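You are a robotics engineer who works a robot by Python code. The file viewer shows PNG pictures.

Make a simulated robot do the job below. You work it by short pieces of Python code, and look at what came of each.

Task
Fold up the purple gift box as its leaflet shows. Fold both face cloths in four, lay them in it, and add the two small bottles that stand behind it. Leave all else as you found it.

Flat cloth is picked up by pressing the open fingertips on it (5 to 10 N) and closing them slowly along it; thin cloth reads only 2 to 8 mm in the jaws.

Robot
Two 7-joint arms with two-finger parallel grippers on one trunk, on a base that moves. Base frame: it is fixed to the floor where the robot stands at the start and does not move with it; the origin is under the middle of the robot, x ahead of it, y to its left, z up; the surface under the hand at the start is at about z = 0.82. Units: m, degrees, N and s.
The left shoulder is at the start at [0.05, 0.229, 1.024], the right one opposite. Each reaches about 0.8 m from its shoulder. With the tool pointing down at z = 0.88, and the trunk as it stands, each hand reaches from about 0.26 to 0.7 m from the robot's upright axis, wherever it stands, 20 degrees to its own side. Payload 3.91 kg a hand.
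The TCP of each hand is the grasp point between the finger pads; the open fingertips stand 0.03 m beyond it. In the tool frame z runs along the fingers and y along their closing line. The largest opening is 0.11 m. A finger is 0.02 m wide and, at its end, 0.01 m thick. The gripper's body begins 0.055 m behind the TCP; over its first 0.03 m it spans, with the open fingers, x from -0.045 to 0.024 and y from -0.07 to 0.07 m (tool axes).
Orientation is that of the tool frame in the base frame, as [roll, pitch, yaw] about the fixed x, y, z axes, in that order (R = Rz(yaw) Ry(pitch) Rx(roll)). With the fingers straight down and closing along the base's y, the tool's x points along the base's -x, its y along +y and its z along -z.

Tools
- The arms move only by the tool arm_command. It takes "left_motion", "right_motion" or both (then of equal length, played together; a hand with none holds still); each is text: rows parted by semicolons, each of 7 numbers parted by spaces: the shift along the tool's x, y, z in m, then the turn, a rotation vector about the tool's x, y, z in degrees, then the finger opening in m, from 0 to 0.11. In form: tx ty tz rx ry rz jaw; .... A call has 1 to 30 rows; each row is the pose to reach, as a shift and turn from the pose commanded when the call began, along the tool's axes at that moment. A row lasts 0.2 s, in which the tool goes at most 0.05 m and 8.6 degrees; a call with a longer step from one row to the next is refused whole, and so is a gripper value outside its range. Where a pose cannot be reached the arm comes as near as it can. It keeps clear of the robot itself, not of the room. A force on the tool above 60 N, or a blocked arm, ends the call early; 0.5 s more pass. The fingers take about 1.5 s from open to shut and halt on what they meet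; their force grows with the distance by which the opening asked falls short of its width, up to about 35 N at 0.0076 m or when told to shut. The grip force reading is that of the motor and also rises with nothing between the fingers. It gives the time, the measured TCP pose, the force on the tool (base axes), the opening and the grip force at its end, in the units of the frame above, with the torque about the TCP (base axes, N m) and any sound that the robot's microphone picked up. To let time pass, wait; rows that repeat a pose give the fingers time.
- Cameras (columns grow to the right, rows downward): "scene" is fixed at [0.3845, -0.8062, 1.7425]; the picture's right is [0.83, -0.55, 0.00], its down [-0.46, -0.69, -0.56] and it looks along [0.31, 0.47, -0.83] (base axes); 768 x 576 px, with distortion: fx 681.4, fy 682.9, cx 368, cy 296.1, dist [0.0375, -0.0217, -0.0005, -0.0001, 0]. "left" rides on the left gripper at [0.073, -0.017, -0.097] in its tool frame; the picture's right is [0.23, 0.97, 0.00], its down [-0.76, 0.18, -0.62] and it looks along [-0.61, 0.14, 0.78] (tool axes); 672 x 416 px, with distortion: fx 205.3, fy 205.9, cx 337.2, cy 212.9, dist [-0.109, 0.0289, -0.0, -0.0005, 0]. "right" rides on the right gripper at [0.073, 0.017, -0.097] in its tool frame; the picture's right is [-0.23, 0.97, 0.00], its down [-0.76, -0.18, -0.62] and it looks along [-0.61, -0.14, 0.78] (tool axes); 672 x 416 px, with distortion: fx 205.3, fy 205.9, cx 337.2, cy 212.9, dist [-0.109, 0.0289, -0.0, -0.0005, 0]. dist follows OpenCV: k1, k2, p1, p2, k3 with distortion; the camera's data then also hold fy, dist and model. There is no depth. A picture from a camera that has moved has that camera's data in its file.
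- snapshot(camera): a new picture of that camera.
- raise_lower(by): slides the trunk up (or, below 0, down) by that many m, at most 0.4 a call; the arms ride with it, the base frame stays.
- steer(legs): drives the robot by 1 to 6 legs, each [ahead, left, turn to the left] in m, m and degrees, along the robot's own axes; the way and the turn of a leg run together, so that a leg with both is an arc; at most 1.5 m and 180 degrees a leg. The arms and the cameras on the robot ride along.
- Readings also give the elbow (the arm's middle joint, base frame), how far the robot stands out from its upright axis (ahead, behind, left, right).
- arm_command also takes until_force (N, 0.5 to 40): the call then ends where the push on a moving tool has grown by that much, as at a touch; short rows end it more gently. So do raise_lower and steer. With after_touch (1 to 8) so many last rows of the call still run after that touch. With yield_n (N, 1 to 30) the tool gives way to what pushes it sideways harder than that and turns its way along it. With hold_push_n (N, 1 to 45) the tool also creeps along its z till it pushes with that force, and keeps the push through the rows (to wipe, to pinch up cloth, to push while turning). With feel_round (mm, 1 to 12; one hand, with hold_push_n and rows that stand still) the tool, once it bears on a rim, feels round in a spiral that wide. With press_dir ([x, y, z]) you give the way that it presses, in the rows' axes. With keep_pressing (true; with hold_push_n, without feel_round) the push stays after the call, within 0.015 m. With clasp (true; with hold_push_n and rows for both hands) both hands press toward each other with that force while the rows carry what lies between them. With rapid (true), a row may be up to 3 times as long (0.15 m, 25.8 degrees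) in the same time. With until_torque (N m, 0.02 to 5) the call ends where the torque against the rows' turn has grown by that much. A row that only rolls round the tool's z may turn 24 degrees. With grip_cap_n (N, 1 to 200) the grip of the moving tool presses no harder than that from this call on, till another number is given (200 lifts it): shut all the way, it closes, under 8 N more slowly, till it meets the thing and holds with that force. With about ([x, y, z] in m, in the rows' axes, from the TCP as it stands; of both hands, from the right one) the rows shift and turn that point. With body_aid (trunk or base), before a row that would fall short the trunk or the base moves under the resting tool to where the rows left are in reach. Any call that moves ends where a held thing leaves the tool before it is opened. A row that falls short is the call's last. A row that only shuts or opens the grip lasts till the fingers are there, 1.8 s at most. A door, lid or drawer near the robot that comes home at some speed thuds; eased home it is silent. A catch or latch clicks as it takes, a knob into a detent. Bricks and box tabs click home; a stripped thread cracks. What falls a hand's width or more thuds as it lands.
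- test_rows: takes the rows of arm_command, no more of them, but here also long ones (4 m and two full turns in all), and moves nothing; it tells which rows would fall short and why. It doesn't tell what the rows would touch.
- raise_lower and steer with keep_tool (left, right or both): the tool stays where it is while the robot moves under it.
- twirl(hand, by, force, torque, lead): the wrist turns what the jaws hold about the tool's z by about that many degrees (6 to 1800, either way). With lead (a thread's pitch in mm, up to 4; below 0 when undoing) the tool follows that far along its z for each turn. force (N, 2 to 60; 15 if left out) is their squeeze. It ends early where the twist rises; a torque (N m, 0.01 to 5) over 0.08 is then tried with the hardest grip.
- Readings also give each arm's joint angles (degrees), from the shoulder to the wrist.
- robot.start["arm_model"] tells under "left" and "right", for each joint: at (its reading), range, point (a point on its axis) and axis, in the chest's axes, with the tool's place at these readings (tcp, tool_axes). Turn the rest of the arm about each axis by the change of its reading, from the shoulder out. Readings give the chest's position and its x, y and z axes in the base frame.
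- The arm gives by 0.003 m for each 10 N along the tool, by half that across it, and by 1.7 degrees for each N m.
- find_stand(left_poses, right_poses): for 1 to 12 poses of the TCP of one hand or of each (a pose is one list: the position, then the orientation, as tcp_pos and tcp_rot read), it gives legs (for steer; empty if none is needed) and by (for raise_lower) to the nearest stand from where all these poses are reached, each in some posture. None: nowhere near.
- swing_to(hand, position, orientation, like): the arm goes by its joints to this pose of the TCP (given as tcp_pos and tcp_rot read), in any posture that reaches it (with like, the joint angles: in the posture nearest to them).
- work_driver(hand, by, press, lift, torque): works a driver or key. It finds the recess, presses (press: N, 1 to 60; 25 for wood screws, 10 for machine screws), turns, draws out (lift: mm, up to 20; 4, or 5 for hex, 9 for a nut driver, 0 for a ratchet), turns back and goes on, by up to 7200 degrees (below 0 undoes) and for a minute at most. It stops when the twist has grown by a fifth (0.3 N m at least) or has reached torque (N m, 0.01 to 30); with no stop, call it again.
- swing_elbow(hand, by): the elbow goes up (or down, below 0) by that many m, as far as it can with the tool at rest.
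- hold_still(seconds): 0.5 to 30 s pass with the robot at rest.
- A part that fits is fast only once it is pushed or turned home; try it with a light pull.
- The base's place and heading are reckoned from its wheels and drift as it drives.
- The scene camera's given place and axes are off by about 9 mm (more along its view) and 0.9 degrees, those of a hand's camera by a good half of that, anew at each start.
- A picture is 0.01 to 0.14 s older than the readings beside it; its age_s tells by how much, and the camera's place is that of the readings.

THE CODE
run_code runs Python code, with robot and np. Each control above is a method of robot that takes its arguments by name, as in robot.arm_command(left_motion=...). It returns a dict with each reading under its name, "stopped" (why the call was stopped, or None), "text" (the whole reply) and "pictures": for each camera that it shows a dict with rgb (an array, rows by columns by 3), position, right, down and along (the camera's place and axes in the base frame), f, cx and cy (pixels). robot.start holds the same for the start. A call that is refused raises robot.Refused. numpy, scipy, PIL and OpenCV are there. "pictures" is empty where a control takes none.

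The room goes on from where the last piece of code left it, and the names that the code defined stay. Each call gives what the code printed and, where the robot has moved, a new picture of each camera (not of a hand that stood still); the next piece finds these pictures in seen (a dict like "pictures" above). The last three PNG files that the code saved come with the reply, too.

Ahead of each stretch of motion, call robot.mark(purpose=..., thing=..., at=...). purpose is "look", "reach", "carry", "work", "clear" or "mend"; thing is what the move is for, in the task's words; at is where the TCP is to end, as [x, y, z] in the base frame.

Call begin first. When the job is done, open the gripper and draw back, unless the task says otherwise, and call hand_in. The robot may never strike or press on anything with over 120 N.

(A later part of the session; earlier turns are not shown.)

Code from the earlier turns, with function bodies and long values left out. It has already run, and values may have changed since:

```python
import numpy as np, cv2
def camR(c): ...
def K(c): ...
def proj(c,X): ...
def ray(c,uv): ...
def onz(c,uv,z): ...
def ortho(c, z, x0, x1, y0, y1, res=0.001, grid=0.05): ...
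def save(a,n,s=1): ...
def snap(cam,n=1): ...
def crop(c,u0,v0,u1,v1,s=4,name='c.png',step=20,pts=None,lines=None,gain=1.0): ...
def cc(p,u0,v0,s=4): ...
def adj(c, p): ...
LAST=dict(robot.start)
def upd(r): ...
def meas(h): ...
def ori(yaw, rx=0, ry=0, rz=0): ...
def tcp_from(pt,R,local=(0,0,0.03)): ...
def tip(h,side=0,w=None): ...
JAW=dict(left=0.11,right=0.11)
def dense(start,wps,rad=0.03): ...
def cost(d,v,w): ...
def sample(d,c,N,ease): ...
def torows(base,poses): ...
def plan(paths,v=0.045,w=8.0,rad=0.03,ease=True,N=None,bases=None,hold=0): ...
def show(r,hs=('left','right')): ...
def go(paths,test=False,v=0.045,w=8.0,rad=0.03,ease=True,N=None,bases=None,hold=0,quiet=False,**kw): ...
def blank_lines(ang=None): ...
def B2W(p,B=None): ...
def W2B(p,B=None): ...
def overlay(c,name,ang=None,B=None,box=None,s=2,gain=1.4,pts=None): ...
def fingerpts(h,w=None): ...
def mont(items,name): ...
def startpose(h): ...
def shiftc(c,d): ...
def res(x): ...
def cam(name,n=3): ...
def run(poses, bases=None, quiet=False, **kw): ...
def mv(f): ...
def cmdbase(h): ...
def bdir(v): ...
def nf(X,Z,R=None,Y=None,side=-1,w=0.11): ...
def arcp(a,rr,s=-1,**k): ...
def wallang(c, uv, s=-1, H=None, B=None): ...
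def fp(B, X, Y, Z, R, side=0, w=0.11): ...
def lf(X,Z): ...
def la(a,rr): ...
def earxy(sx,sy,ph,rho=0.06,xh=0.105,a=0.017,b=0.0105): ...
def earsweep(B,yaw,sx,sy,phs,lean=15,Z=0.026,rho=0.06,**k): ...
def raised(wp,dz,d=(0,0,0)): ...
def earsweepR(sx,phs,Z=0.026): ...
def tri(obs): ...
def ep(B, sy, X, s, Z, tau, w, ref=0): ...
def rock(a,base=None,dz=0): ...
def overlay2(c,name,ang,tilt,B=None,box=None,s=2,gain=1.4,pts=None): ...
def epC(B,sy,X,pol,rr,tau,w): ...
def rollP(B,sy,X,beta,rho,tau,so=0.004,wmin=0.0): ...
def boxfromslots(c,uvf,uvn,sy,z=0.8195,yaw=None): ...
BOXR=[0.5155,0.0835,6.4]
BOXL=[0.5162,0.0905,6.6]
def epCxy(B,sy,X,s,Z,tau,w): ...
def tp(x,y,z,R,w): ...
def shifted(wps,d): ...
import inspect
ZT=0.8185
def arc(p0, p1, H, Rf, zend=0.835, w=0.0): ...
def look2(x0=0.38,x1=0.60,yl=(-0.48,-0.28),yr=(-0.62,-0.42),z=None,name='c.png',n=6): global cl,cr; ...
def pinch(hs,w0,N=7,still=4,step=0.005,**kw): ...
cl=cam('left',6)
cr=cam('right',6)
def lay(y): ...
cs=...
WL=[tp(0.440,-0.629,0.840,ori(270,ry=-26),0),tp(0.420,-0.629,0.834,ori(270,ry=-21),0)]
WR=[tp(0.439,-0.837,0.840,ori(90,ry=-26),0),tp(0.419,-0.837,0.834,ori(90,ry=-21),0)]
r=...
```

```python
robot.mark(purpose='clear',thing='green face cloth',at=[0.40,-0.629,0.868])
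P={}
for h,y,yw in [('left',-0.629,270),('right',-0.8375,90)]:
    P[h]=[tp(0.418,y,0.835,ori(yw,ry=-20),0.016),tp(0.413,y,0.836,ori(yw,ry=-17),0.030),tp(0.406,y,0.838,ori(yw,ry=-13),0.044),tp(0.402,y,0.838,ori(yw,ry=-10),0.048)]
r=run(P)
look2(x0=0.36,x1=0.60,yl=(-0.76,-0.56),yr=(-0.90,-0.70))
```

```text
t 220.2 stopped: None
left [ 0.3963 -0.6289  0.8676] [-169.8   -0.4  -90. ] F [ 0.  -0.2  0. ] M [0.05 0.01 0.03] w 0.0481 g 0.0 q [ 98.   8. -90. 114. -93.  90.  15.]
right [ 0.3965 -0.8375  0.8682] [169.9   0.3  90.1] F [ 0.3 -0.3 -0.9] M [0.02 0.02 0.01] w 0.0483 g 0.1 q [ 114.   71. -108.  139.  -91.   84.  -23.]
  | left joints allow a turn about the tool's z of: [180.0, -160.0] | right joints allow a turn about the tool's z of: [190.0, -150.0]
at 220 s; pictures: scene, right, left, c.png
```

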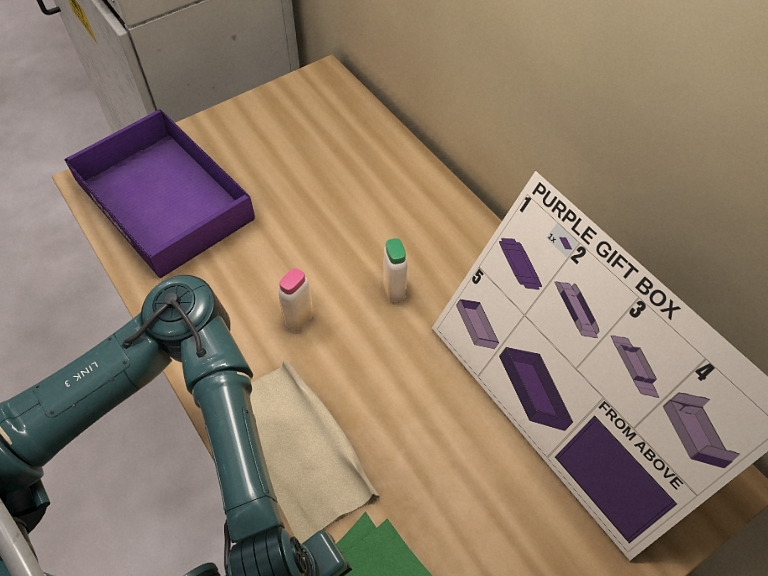

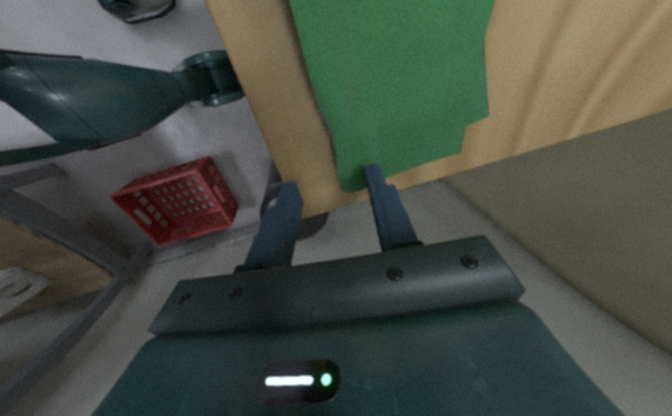

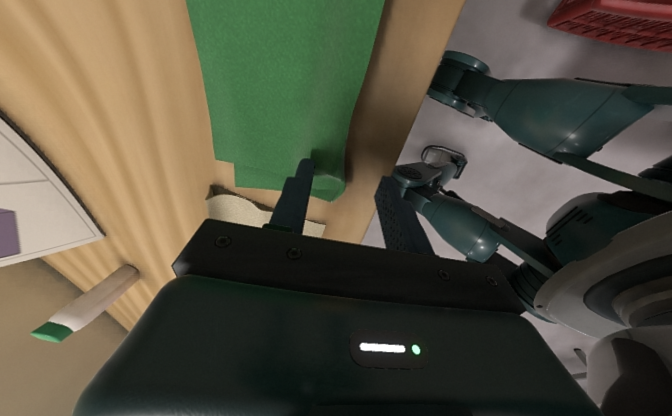

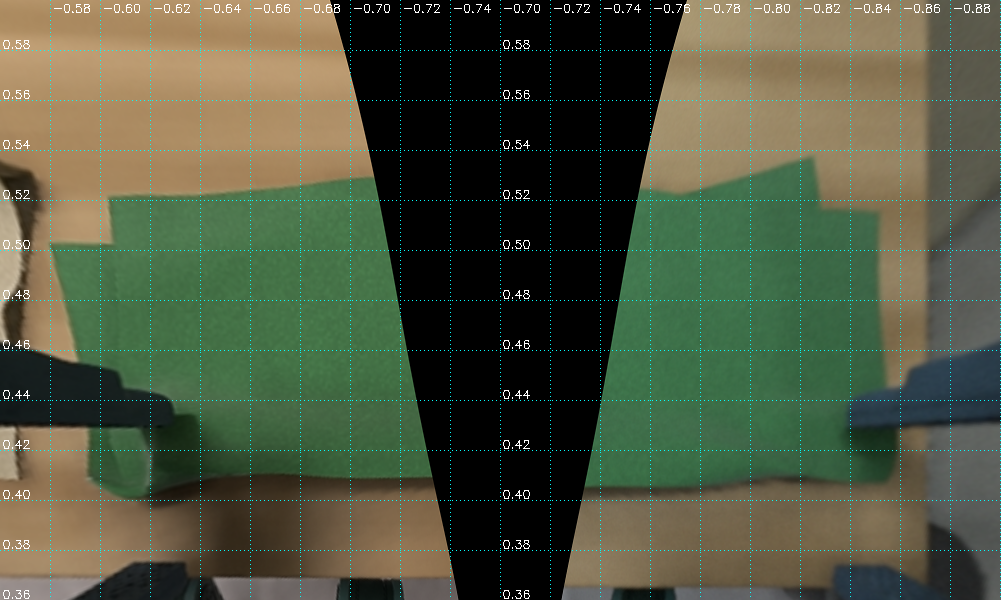

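```python
WL=[tp(0.405,-0.625,0.868,ori(266,ry=-7),0.05),tp(0.45,-0.52,0.89,ori(220),0.056),tp(0.478,-0.445,0.885,ori(180),0.056)]
WR=[tp(0.405,-0.835,0.868,ori(94,ry=-7),0.05),tp(0.44,-0.77,0.89,ori(140),0.056),tp(0.465,-0.716,0.885,ori(180),0.056)]
r=go({'left':WL,'right':WR},test=True)
if 'every row' in r['text']:
    robot.mark(purpose='reach',thing='face cloths',at=[0.478,-0.445,0.915])
    r=go({'left':WL,'right':WR},rad=0.02)
    cl=cam('left',6); cr=cam('right',6)
    a=ortho(cl,ZT+0.003,0.37,0.58,-0.66,-0.29,0.0004,grid=0.02); b=ortho(cr,ZT+0.003,0.37,0.58,-0.90,-0.53,0.0004,grid=0.02)
    save(np.vstack([a,b]),'c.png')
```

```text
13 rows: every row is in reach
t 223.2 stopped: None
left [ 0.4782 -0.4451  0.9158] [ 179.7    0.  -179.8] F [-0.2 -0.8  0.3] M [ 0.1  -0.01  0.01] w 0.0572 g 0.1 q [  94.   40.  -79.  110.  -83.  102. -109.]
right [ 0.4654 -0.7159  0.9146] [-179.9   -0.2  180. ] F [-0.4  0.  -0.1] M [-0.01 -0.06  0.  ] w 0.0541 g 0.1 q [ 110.   38.  -98.  112.  -74.   88. -108.]
  | left joints allow a turn about the tool's z of: [60.0, -280.0] | right joints allow a turn about the tool's z of: [300.0, -60.0]
Traceback (most recent call last):
  File "code99", line 9, in <module>
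    save(np.vstack([a,b]),'c.png')
         ~~~~~~~~~^^^^^^^
ValueError: all the input array dimensions except for the concatenation axis must match exactly, but along dimension 1, the array at index 0 has size 926 and the array at index 1 has size 925
at 223 s; pictures: scene, right, left
```

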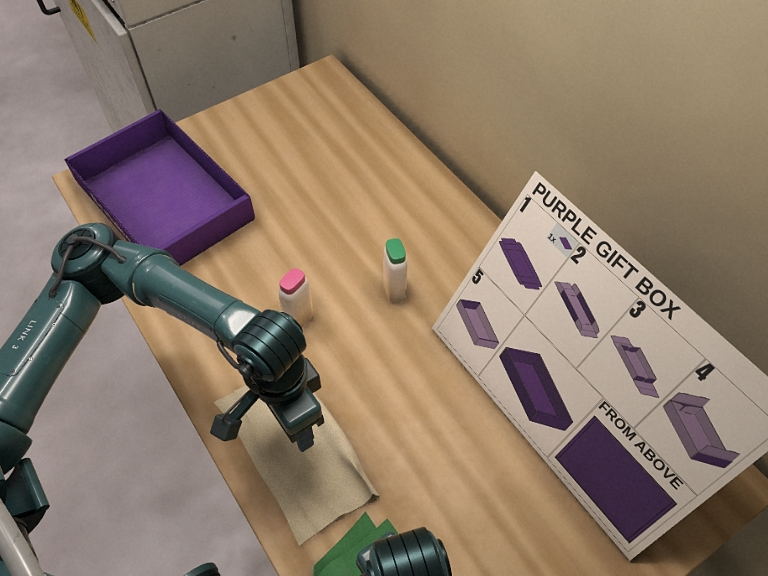

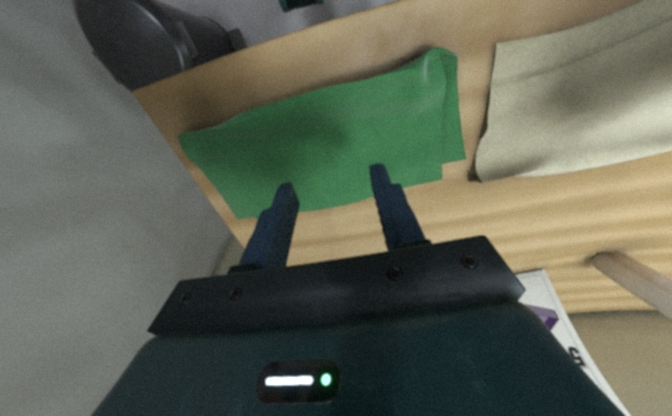

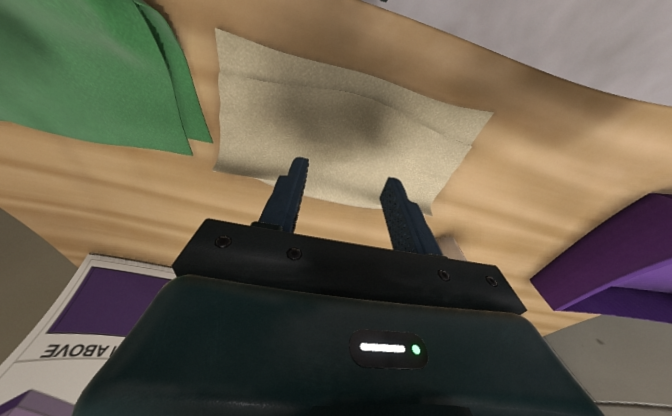

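```python
a=ortho(cl,ZT+0.003,0.37,0.58,-0.66,-0.29,0.0004,grid=0.02); b=ortho(cr,ZT+0.003,0.37,0.58,-0.90,-0.53,0.0004,grid=0.02)
save(np.vstack([a[:,:925],b[:,:925]]),'c.png')
crop(cr,380,20,500,200,5,'a.png',gain=1.5)
crop(cl,90,0,240,180,5,'b.png',gain=1.5)
```

```text
at 223 s; pictures: c.png, a.png, b.png
```

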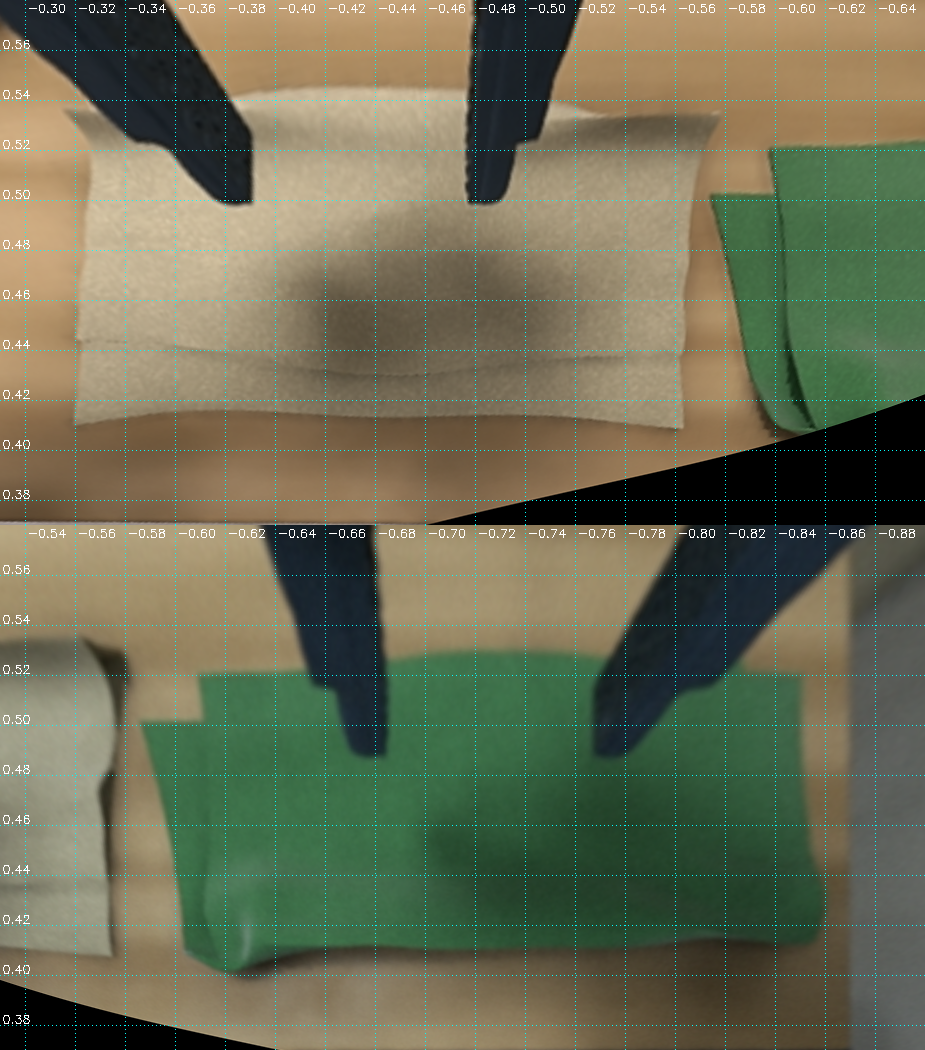

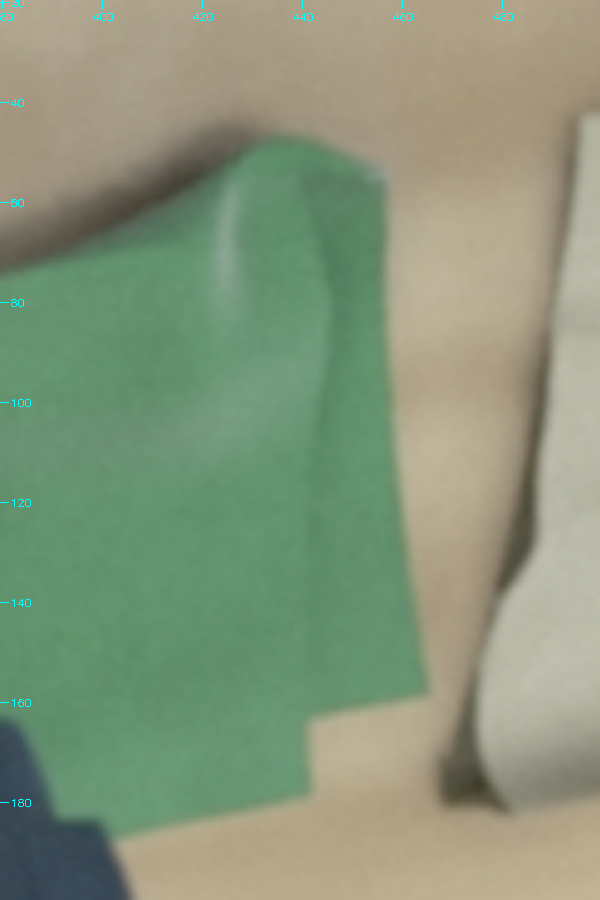

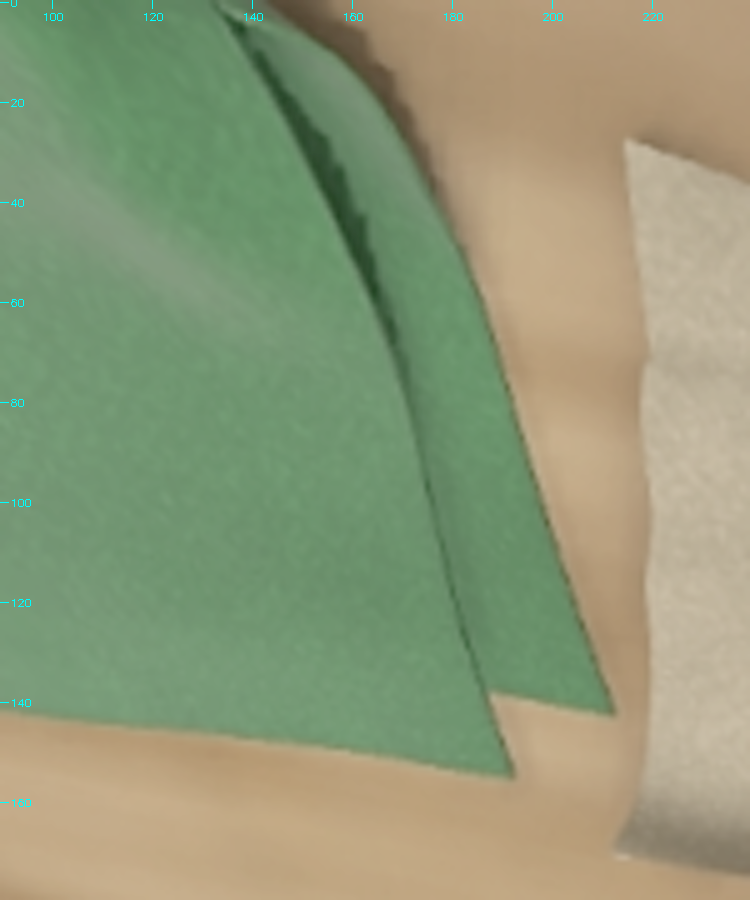

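```python
RL=ori(180); RR=ori(183)
r=go({'left':[tp(0.478,-0.442,0.825,RL,0.056)],'right':[tp(0.467,-0.725,0.826,RR,0.056)]},v=0.035,quiet=True)
def pinch(hs,w0,N=7,still=4,step=0.006,**kw):
    js=[w0]*still+list(np.arange(w0-step,0.0135,-step))+[0,0,0,0]
    rows_='; '.join('0 0 0 0 0 0 %.4f'%j for j in js)
    r=upd(robot.arm_command(**{h+'_motion':rows_ for h in hs},hold_push_n=N,**kw))
    for h in hs: JAW[h]=0.0
    show(r,hs); return r
r=pinch(('left',),0.056,N=8,still=5)
print(tip('left',1))
cl=cam('left',6); cs=cam('scene',6)
save(ortho(cl,ZT+0.003,0.37,0.58,-0.60,-0.29,0.0004,grid=0.02),'c.png'); crop(cs,200,340,400,560,4,'b.png',gain=1.2)
```

```text
t 234.0 stopped: None
left [ 0.4773 -0.4431  0.8497] [-179.9    0.3  179.7] F [ 0.4 -1.3  8.2] M [0.02 0.   0.01] w 0.004 g 5.4 q [  87.   42.  -84.  113.  -90.   95. -110.]
  | left joints allow a turn about the tool's z of: [60.0, -280.0]
[ 0.47746729 -0.44115321  0.81969697]
at 234 s; pictures: scene, right, left, c.png, b.png
```

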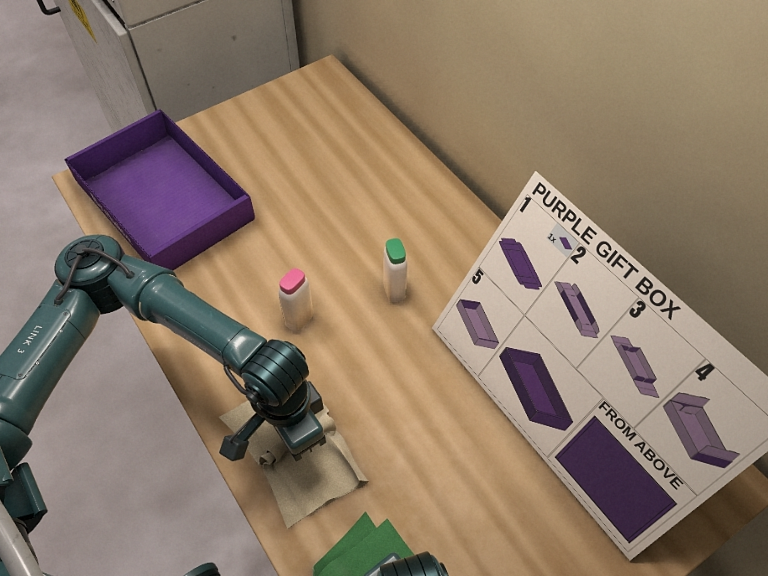

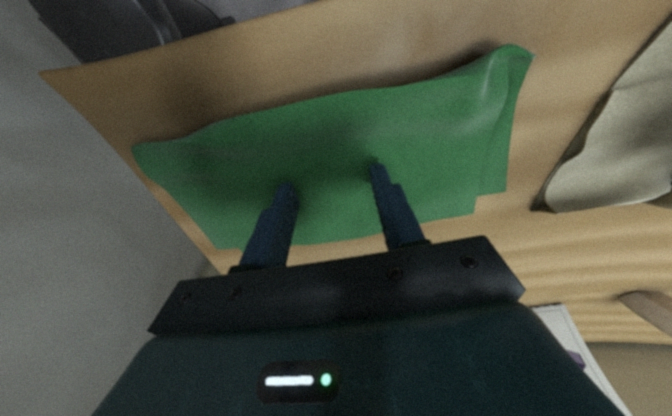

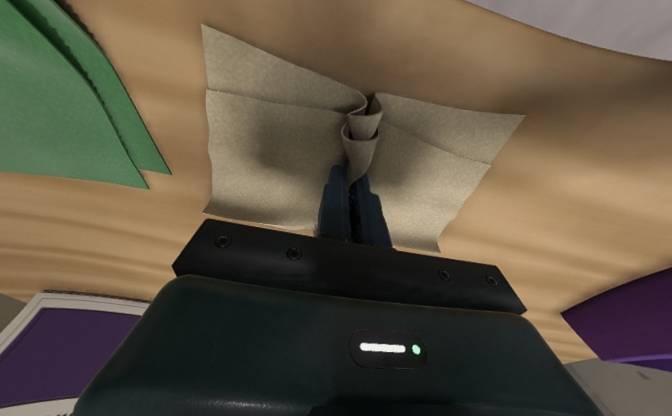

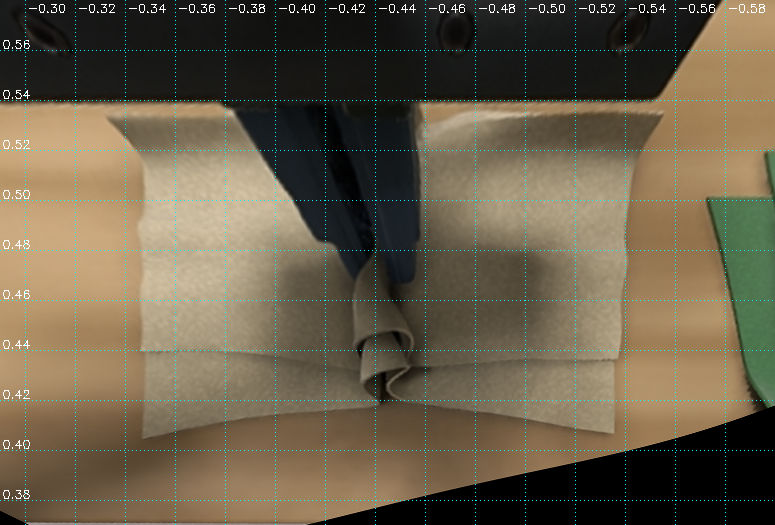

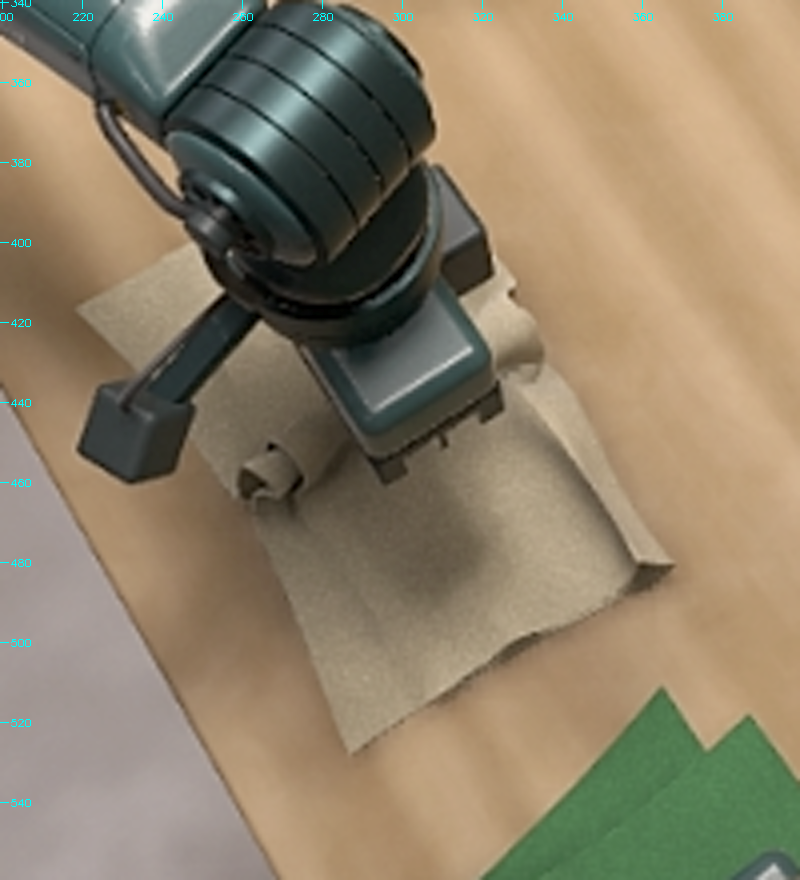

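```python
robot.mark(purpose='reach',thing='green face cloth',at=[0.467,-0.725,0.85])
r=pinch(('right',),0.056,N=8,still=5)
if LAST['left_gripper_force']<20 or LAST['right_gripper_force']<20:
    r=upd(robot.arm_command(left_motion='0 0 0 0 0 0 0',right_motion='0 0 0 0 0 0 0')); show(r)
cr=cam('right',6)
save(ortho(cr,ZT+0.003,0.37,0.58,-0.88,-0.57,0.0004,grid=0.02),'c.png')
```

```text
t 239.4 stopped: None
right [ 0.4667 -0.7249  0.8496] [ 179.5    0.2 -177.1] F [-0.2  0.1  7.9] M [-0.06 -0.03  0.  ] w 0.0029 g 34.7 q [ 103.   41. -102.  114.  -82.   82. -111.]
  | right joints allow a turn about the tool's z of: [300.0, -60.0]
t 239.7 stopped: None
left [ 0.4771 -0.4429  0.8497] [-179.9    0.3  179.7] F [ 0.7 -1.3  7.8] M [0.03 0.   0.  ] w 0.004 g 5.6 q [  87.   42.  -84.  113.  -90.   95. -110.]
right [ 0.4667 -0.7249  0.8496] [ 179.5    0.2 -177.1] F [-0.1  0.2  7.7] M [-0.08  0.   -0.01] w 0.0029 g 34.9 q [ 103.   41. -102.  114.  -82.   82. -111.]
  | left joints allow a turn about the tool's z of: [60.0, -280.0] | right joints allow a turn about the tool's z of: [300.0, -60.0]
at 240 s; pictures: scene, right, c.png
```

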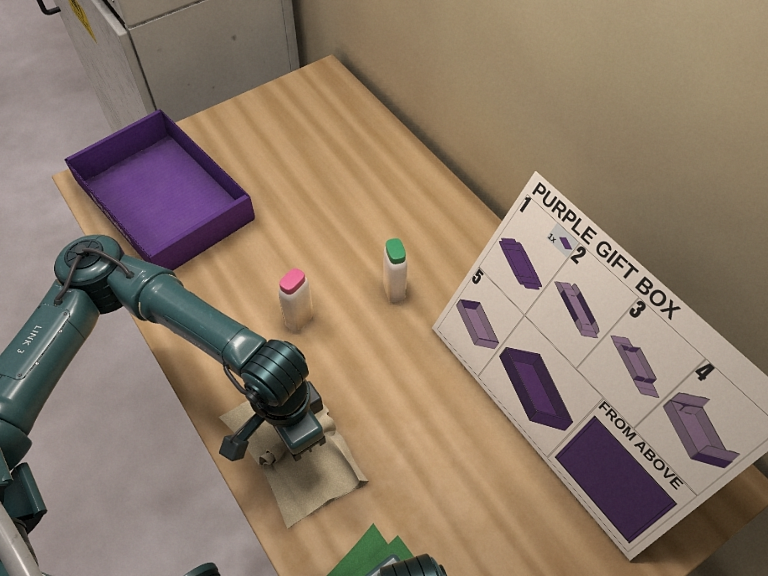

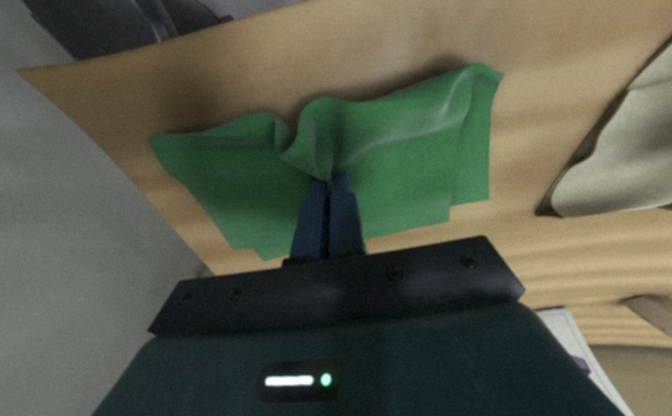

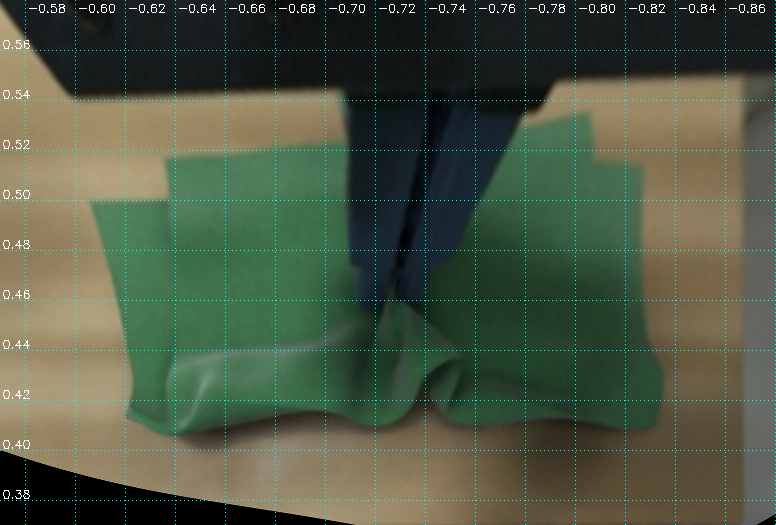

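```python
r=upd(robot.arm_command(left_motion='0 0 0 0 0 0 0',grip_cap_n=30)); show(r,('left',))
robot.mark(purpose='work',thing='face cloths',at=[0.478,-0.443,1.04])
bs={h:cmdbase(h) for h in ['left','right']}
r=go({'left':[tp(0.478,-0.443,1.01,RL,0)],'right':[tp(0.467,-0.725,1.01,RR,0)]},bases=bs,v=0.022)
cl=cam('left',6); cr=cam('right',6); cs=cam('scene',6)
crop(cl,60,0,460,240,2.5,'a.png',gain=1.3); crop(cr,220,0,620,240,2.5,'b.png',gain=1.3); crop(cs,200,360,440,576,4,'c.png',gain=1.2)
```

```text
t 240.3 stopped: None
left [ 0.4777 -0.4426  0.8499] [-179.7   -0.2  179.6] F [-0.7 -1.   6. ] M [ 0.   -0.03  0.01] w 0.0032 g 34.9 q [  87.   42.  -84.  112.  -90.   95. -110.]
  | left joints allow a turn about the tool's z of: [60.0, -280.0]
t 242.9 stopped: None
left [ 0.4774 -0.4432  1.0384] [ 180.    -0.2 -179.8] F [-0.3 -0.3  0. ] M [ 0.06 -0.04  0.01] w 0.0032 g 35.2 q [ 118.   37.  -88.   99.  -64.  105. -114.]
right [ 0.4668 -0.724   1.0383] [-179.6   -0.2 -176.9] F [-0.3  0.  -0.3] M [ 0.   -0.04 -0.02] w 0.0029 g 35.2 q [ 120.   36.  -90.  101.  -62.  103. -116.]
  | left joints allow a turn about the tool's z of: [60.0, -310.0] | right joints allow a turn about the tool's z of: [310.0, -60.0]
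at 245 s; pictures: scene, right, left, a.png, b.png, c.png
```

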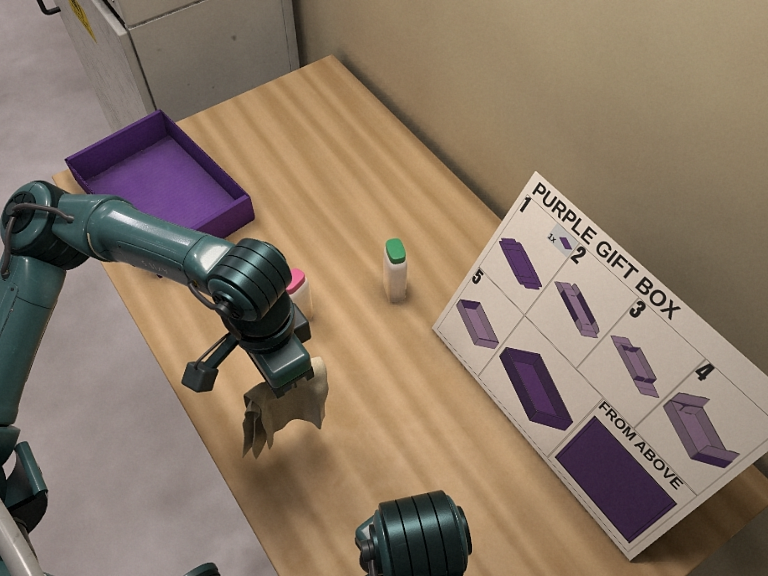

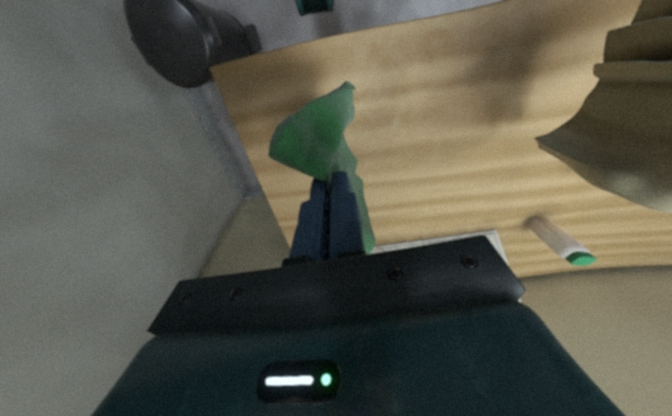

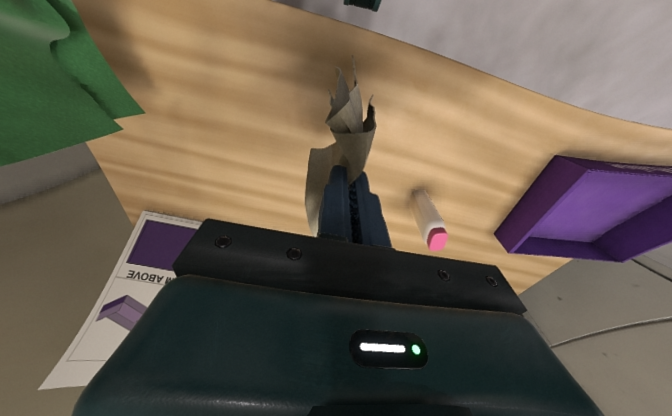

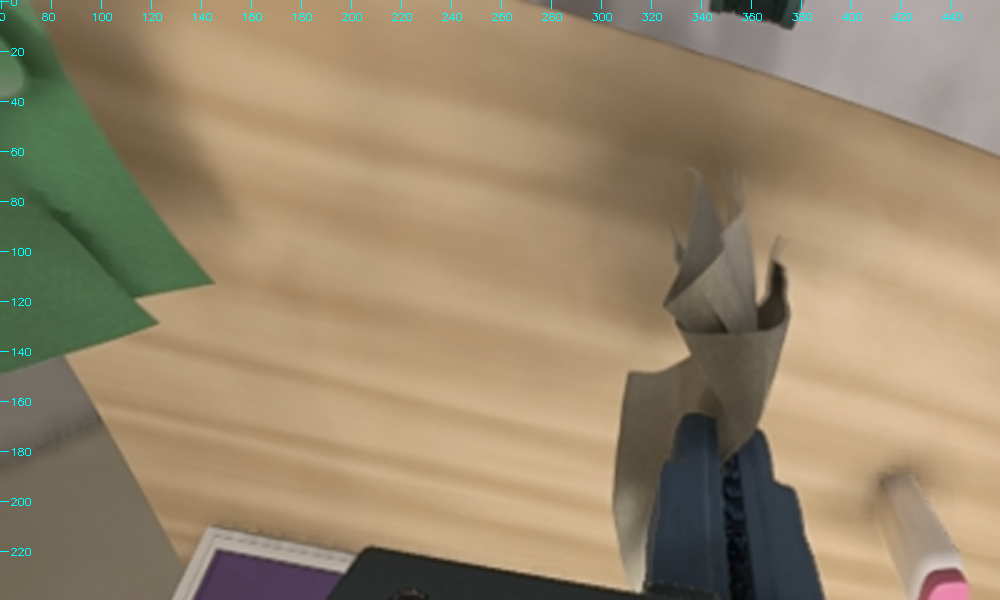

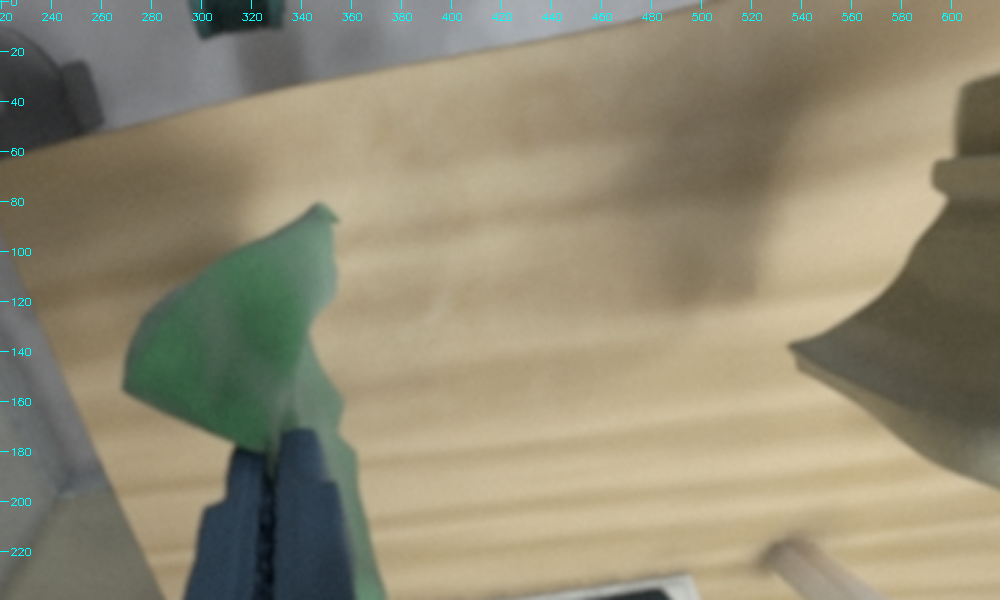

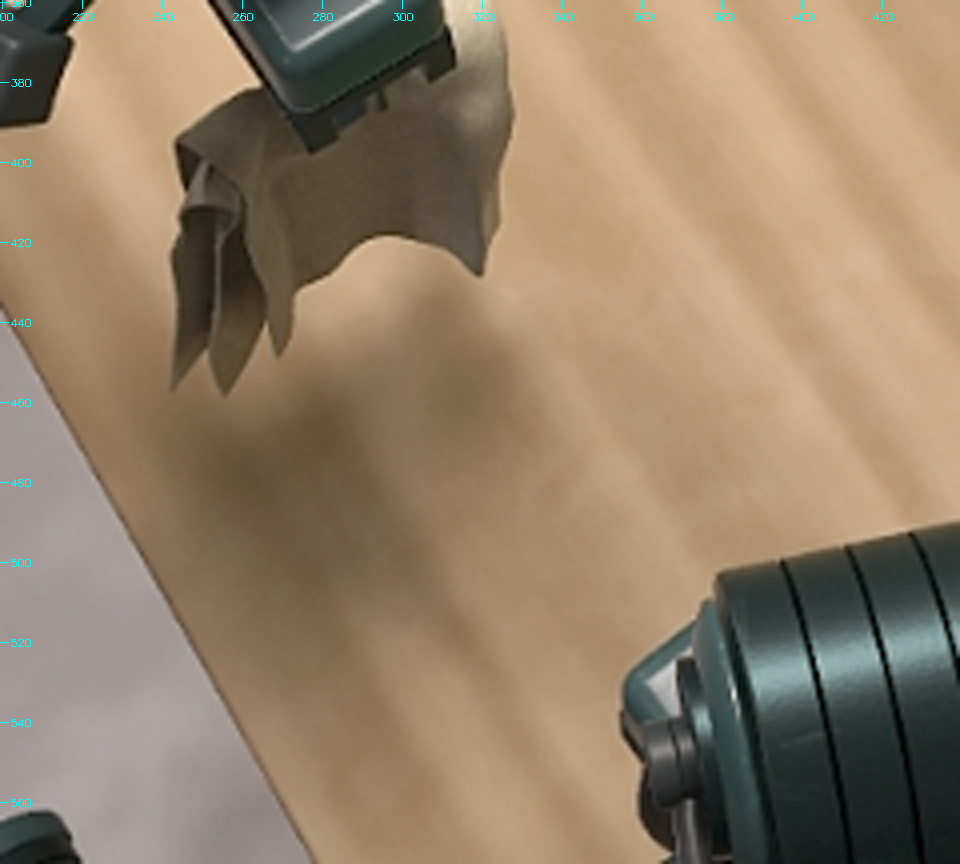

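```python
def side(c,y,x0,x1,z0,z1,res=0.0005):
    xs=np.arange(x0,x1,res); zs=np.arange(z1,z0,-res)
    ZZ,XX=np.meshgrid(zs,xs,indexing='ij')
    uv=proj(c,np.c_[XX.ravel(),np.full(XX.size,y),ZZ.ravel()]).reshape(XX.shape+(2,)).astype(np.float32)
    o=np.ascontiguousarray(cv2.remap(np.clip(c['rgb']*1.4,0,255).astype(np.uint8),uv[...,0],uv[...,1],cv2.INTER_CUBIC))
    for z in np.arange(np.ceil(z0/0.02)*0.02,z1,0.02):
        rr=int((z1-z)/res); o[rr:rr+1,::4]=(0,255,255); cv2.putText(o,'%.2f'%z,(2,rr-2),0,0.4,(255,255,255),1)
    for x in np.arange(np.ceil(x0/0.02)*0.02,x1,0.02):
        cc=int((x-x0)/res); o[::4,cc:cc+1]=(0,255,255); cv2.putText(o,'%.2f'%x,(cc+2,12),0,0.35,(255,255,255),1)
    return o
save(np.hstack([side(cl,-0.725,0.38,0.58,0.85,1.06),side(cr,-0.443,0.38,0.58,0.85,1.06),side(cs,-0.443,0.38,0.58,0.85,1.06)]),'a.png')
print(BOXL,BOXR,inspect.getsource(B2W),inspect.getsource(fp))
```

```text
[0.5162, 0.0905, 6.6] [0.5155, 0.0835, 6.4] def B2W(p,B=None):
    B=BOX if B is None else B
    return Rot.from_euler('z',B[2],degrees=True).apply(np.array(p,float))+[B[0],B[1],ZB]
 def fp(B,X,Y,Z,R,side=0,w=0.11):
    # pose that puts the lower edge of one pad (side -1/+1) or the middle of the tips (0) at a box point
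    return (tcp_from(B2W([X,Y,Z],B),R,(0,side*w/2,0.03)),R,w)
at 245 s; pictures: a.png
```

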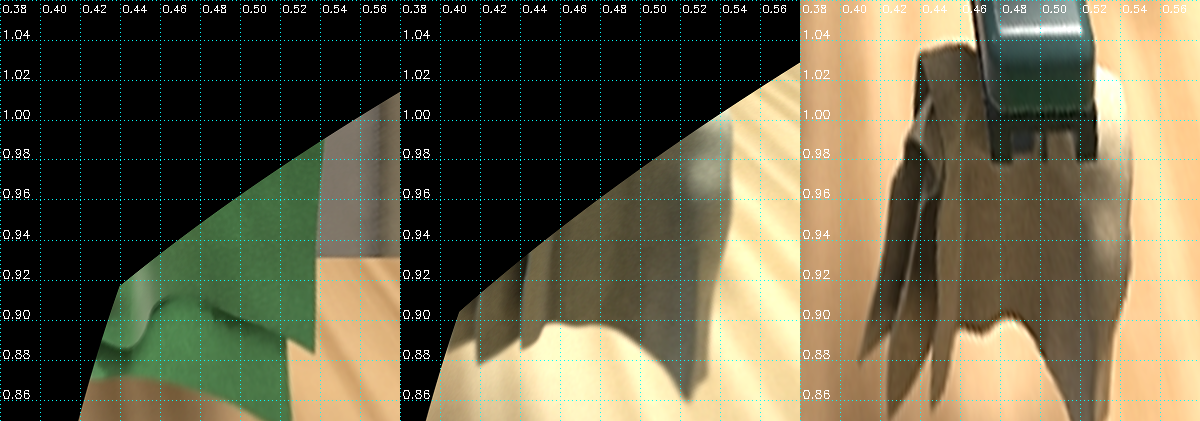

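```python
robot.mark(purpose='carry',thing='face cloths',at=[0.478,-0.123,1.04])
r=upd(robot.steer(legs=[[0.0,0.32,0]])); show(r); print(LAST['robot x, y, heading'])
cl=cam('left',6); cr=cam('right',6); cs=cam('scene',6)
save(np.hstack([ortho(cl,0.8805,0.38,0.66,-0.10,0.28,0.0005,grid=0.02),ortho(cl,0.8205,0.38,0.66,-0.10,0.28,0.0005,grid=0.02)]),'a.png')
```

```text
t 248.1 stopped: None
left [ 0.4761 -0.13    1.038 ] [ 1.796e+02  1.000e-01 -1.800e+02] F [-0.2 -0.3  0.3] M [ 0.05 -0.03 -0.01] w 0.0032 g 34.7 q [ 118.   37.  -88.  100.  -64.  105. -114.]
right [ 0.4652 -0.4101  1.0383] [-179.6   -0.2 -177.1] F [-0.1  0.  -0.4] M [-0.02  0.   -0.02] w 0.0029 g 34.7 q [ 120.   36.  -90.  101.  -62.  103. -116.]
[0.0668, -0.2692, -0.9]
at 250 s; pictures: scene, right, left, a.png
```

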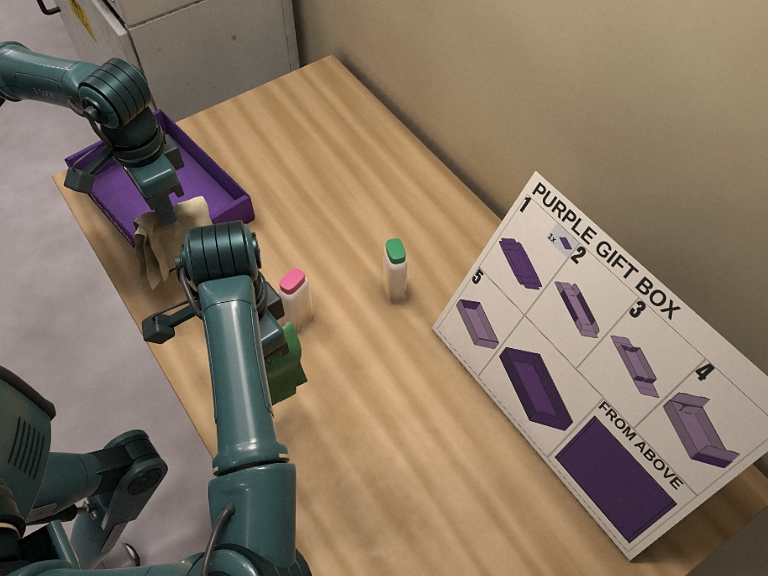

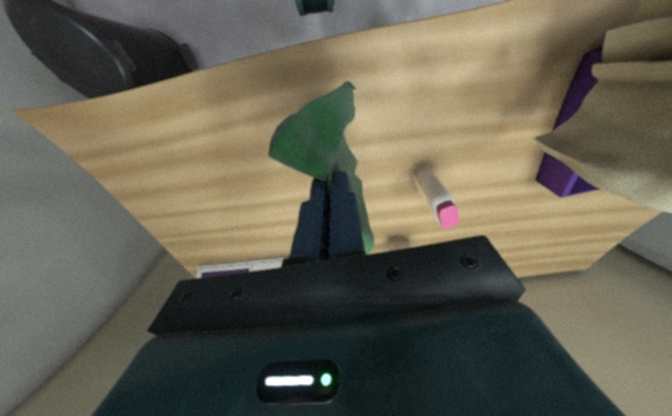

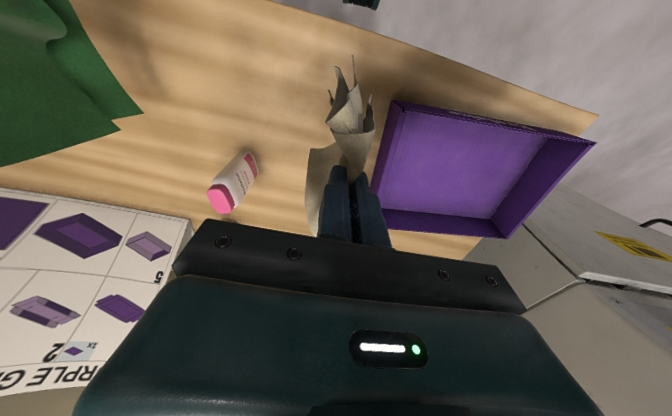

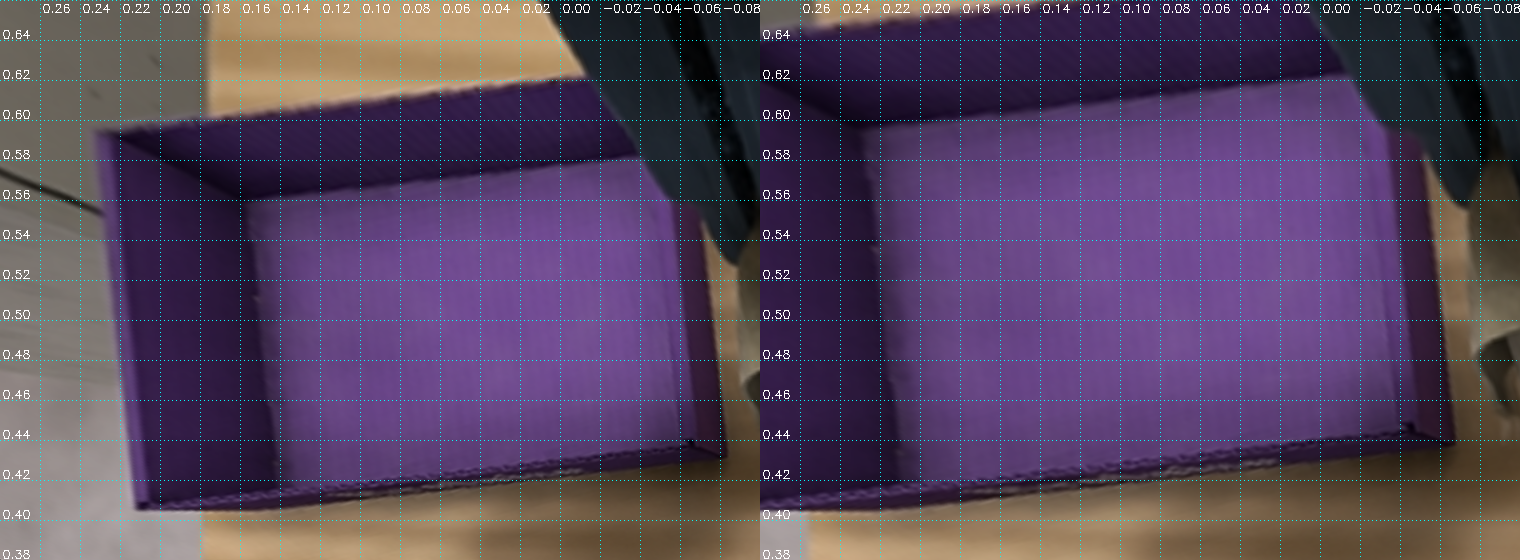

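```python
BL=[0.5165,0.0825,6.5]
def bw(B,X,Y,Z,rx=0,w=0.0,yaw=180,ry=0): return fp(B,X,Y,Z,ori(yaw,rx=rx,ry=ry,rz=B[2]),0,w)
WL=[bw(BL,-0.045,-0.18,0.212,yaw=177),bw(BL,-0.017,-0.101,0.214),bw(BL,-0.017,-0.102,0.138)]
WL2=[bw(BL,-0.019,-0.090,0.118,-2),bw(BL,-0.022,-0.058,0.094,-8),bw(BL,-0.024,-0.016,0.054,-17),bw(BL,-0.024,0.016,0.018,-24)]
r=go({'left':WL+WL2},test=True)
if 'every row' in r['text']:
    robot.mark(purpose='carry',thing='cream face cloth',at=[float(v) for v in WL2[-1][0]])
    r=go({'left':WL},v=0.024,rad=0.025)
    cl=cam('left',5); cs=cam('scene',5)
    crop(cl,220,20,480,240,3.5,'a.png',gain=1.4); crop(cs,60,110,280,290,4,'b.png',gain=1.3)
```

```text
10 rows: every row is in reach
t 252.5 stopped: None
left [ 0.511  -0.0206  0.9875] [-1.799e+02 -1.000e-01 -1.737e+02] F [ 0.  -0.1  0.1] M [ 0.04  0.   -0.03] w 0.0032 g 35.3 q [ 119.   52. -101.   99.  -70.   99. -126.]
  | left joints allow a turn about the tool's z of: [50.0, -310.0]
at 253 s; pictures: scene, left, a.png, b.png
```

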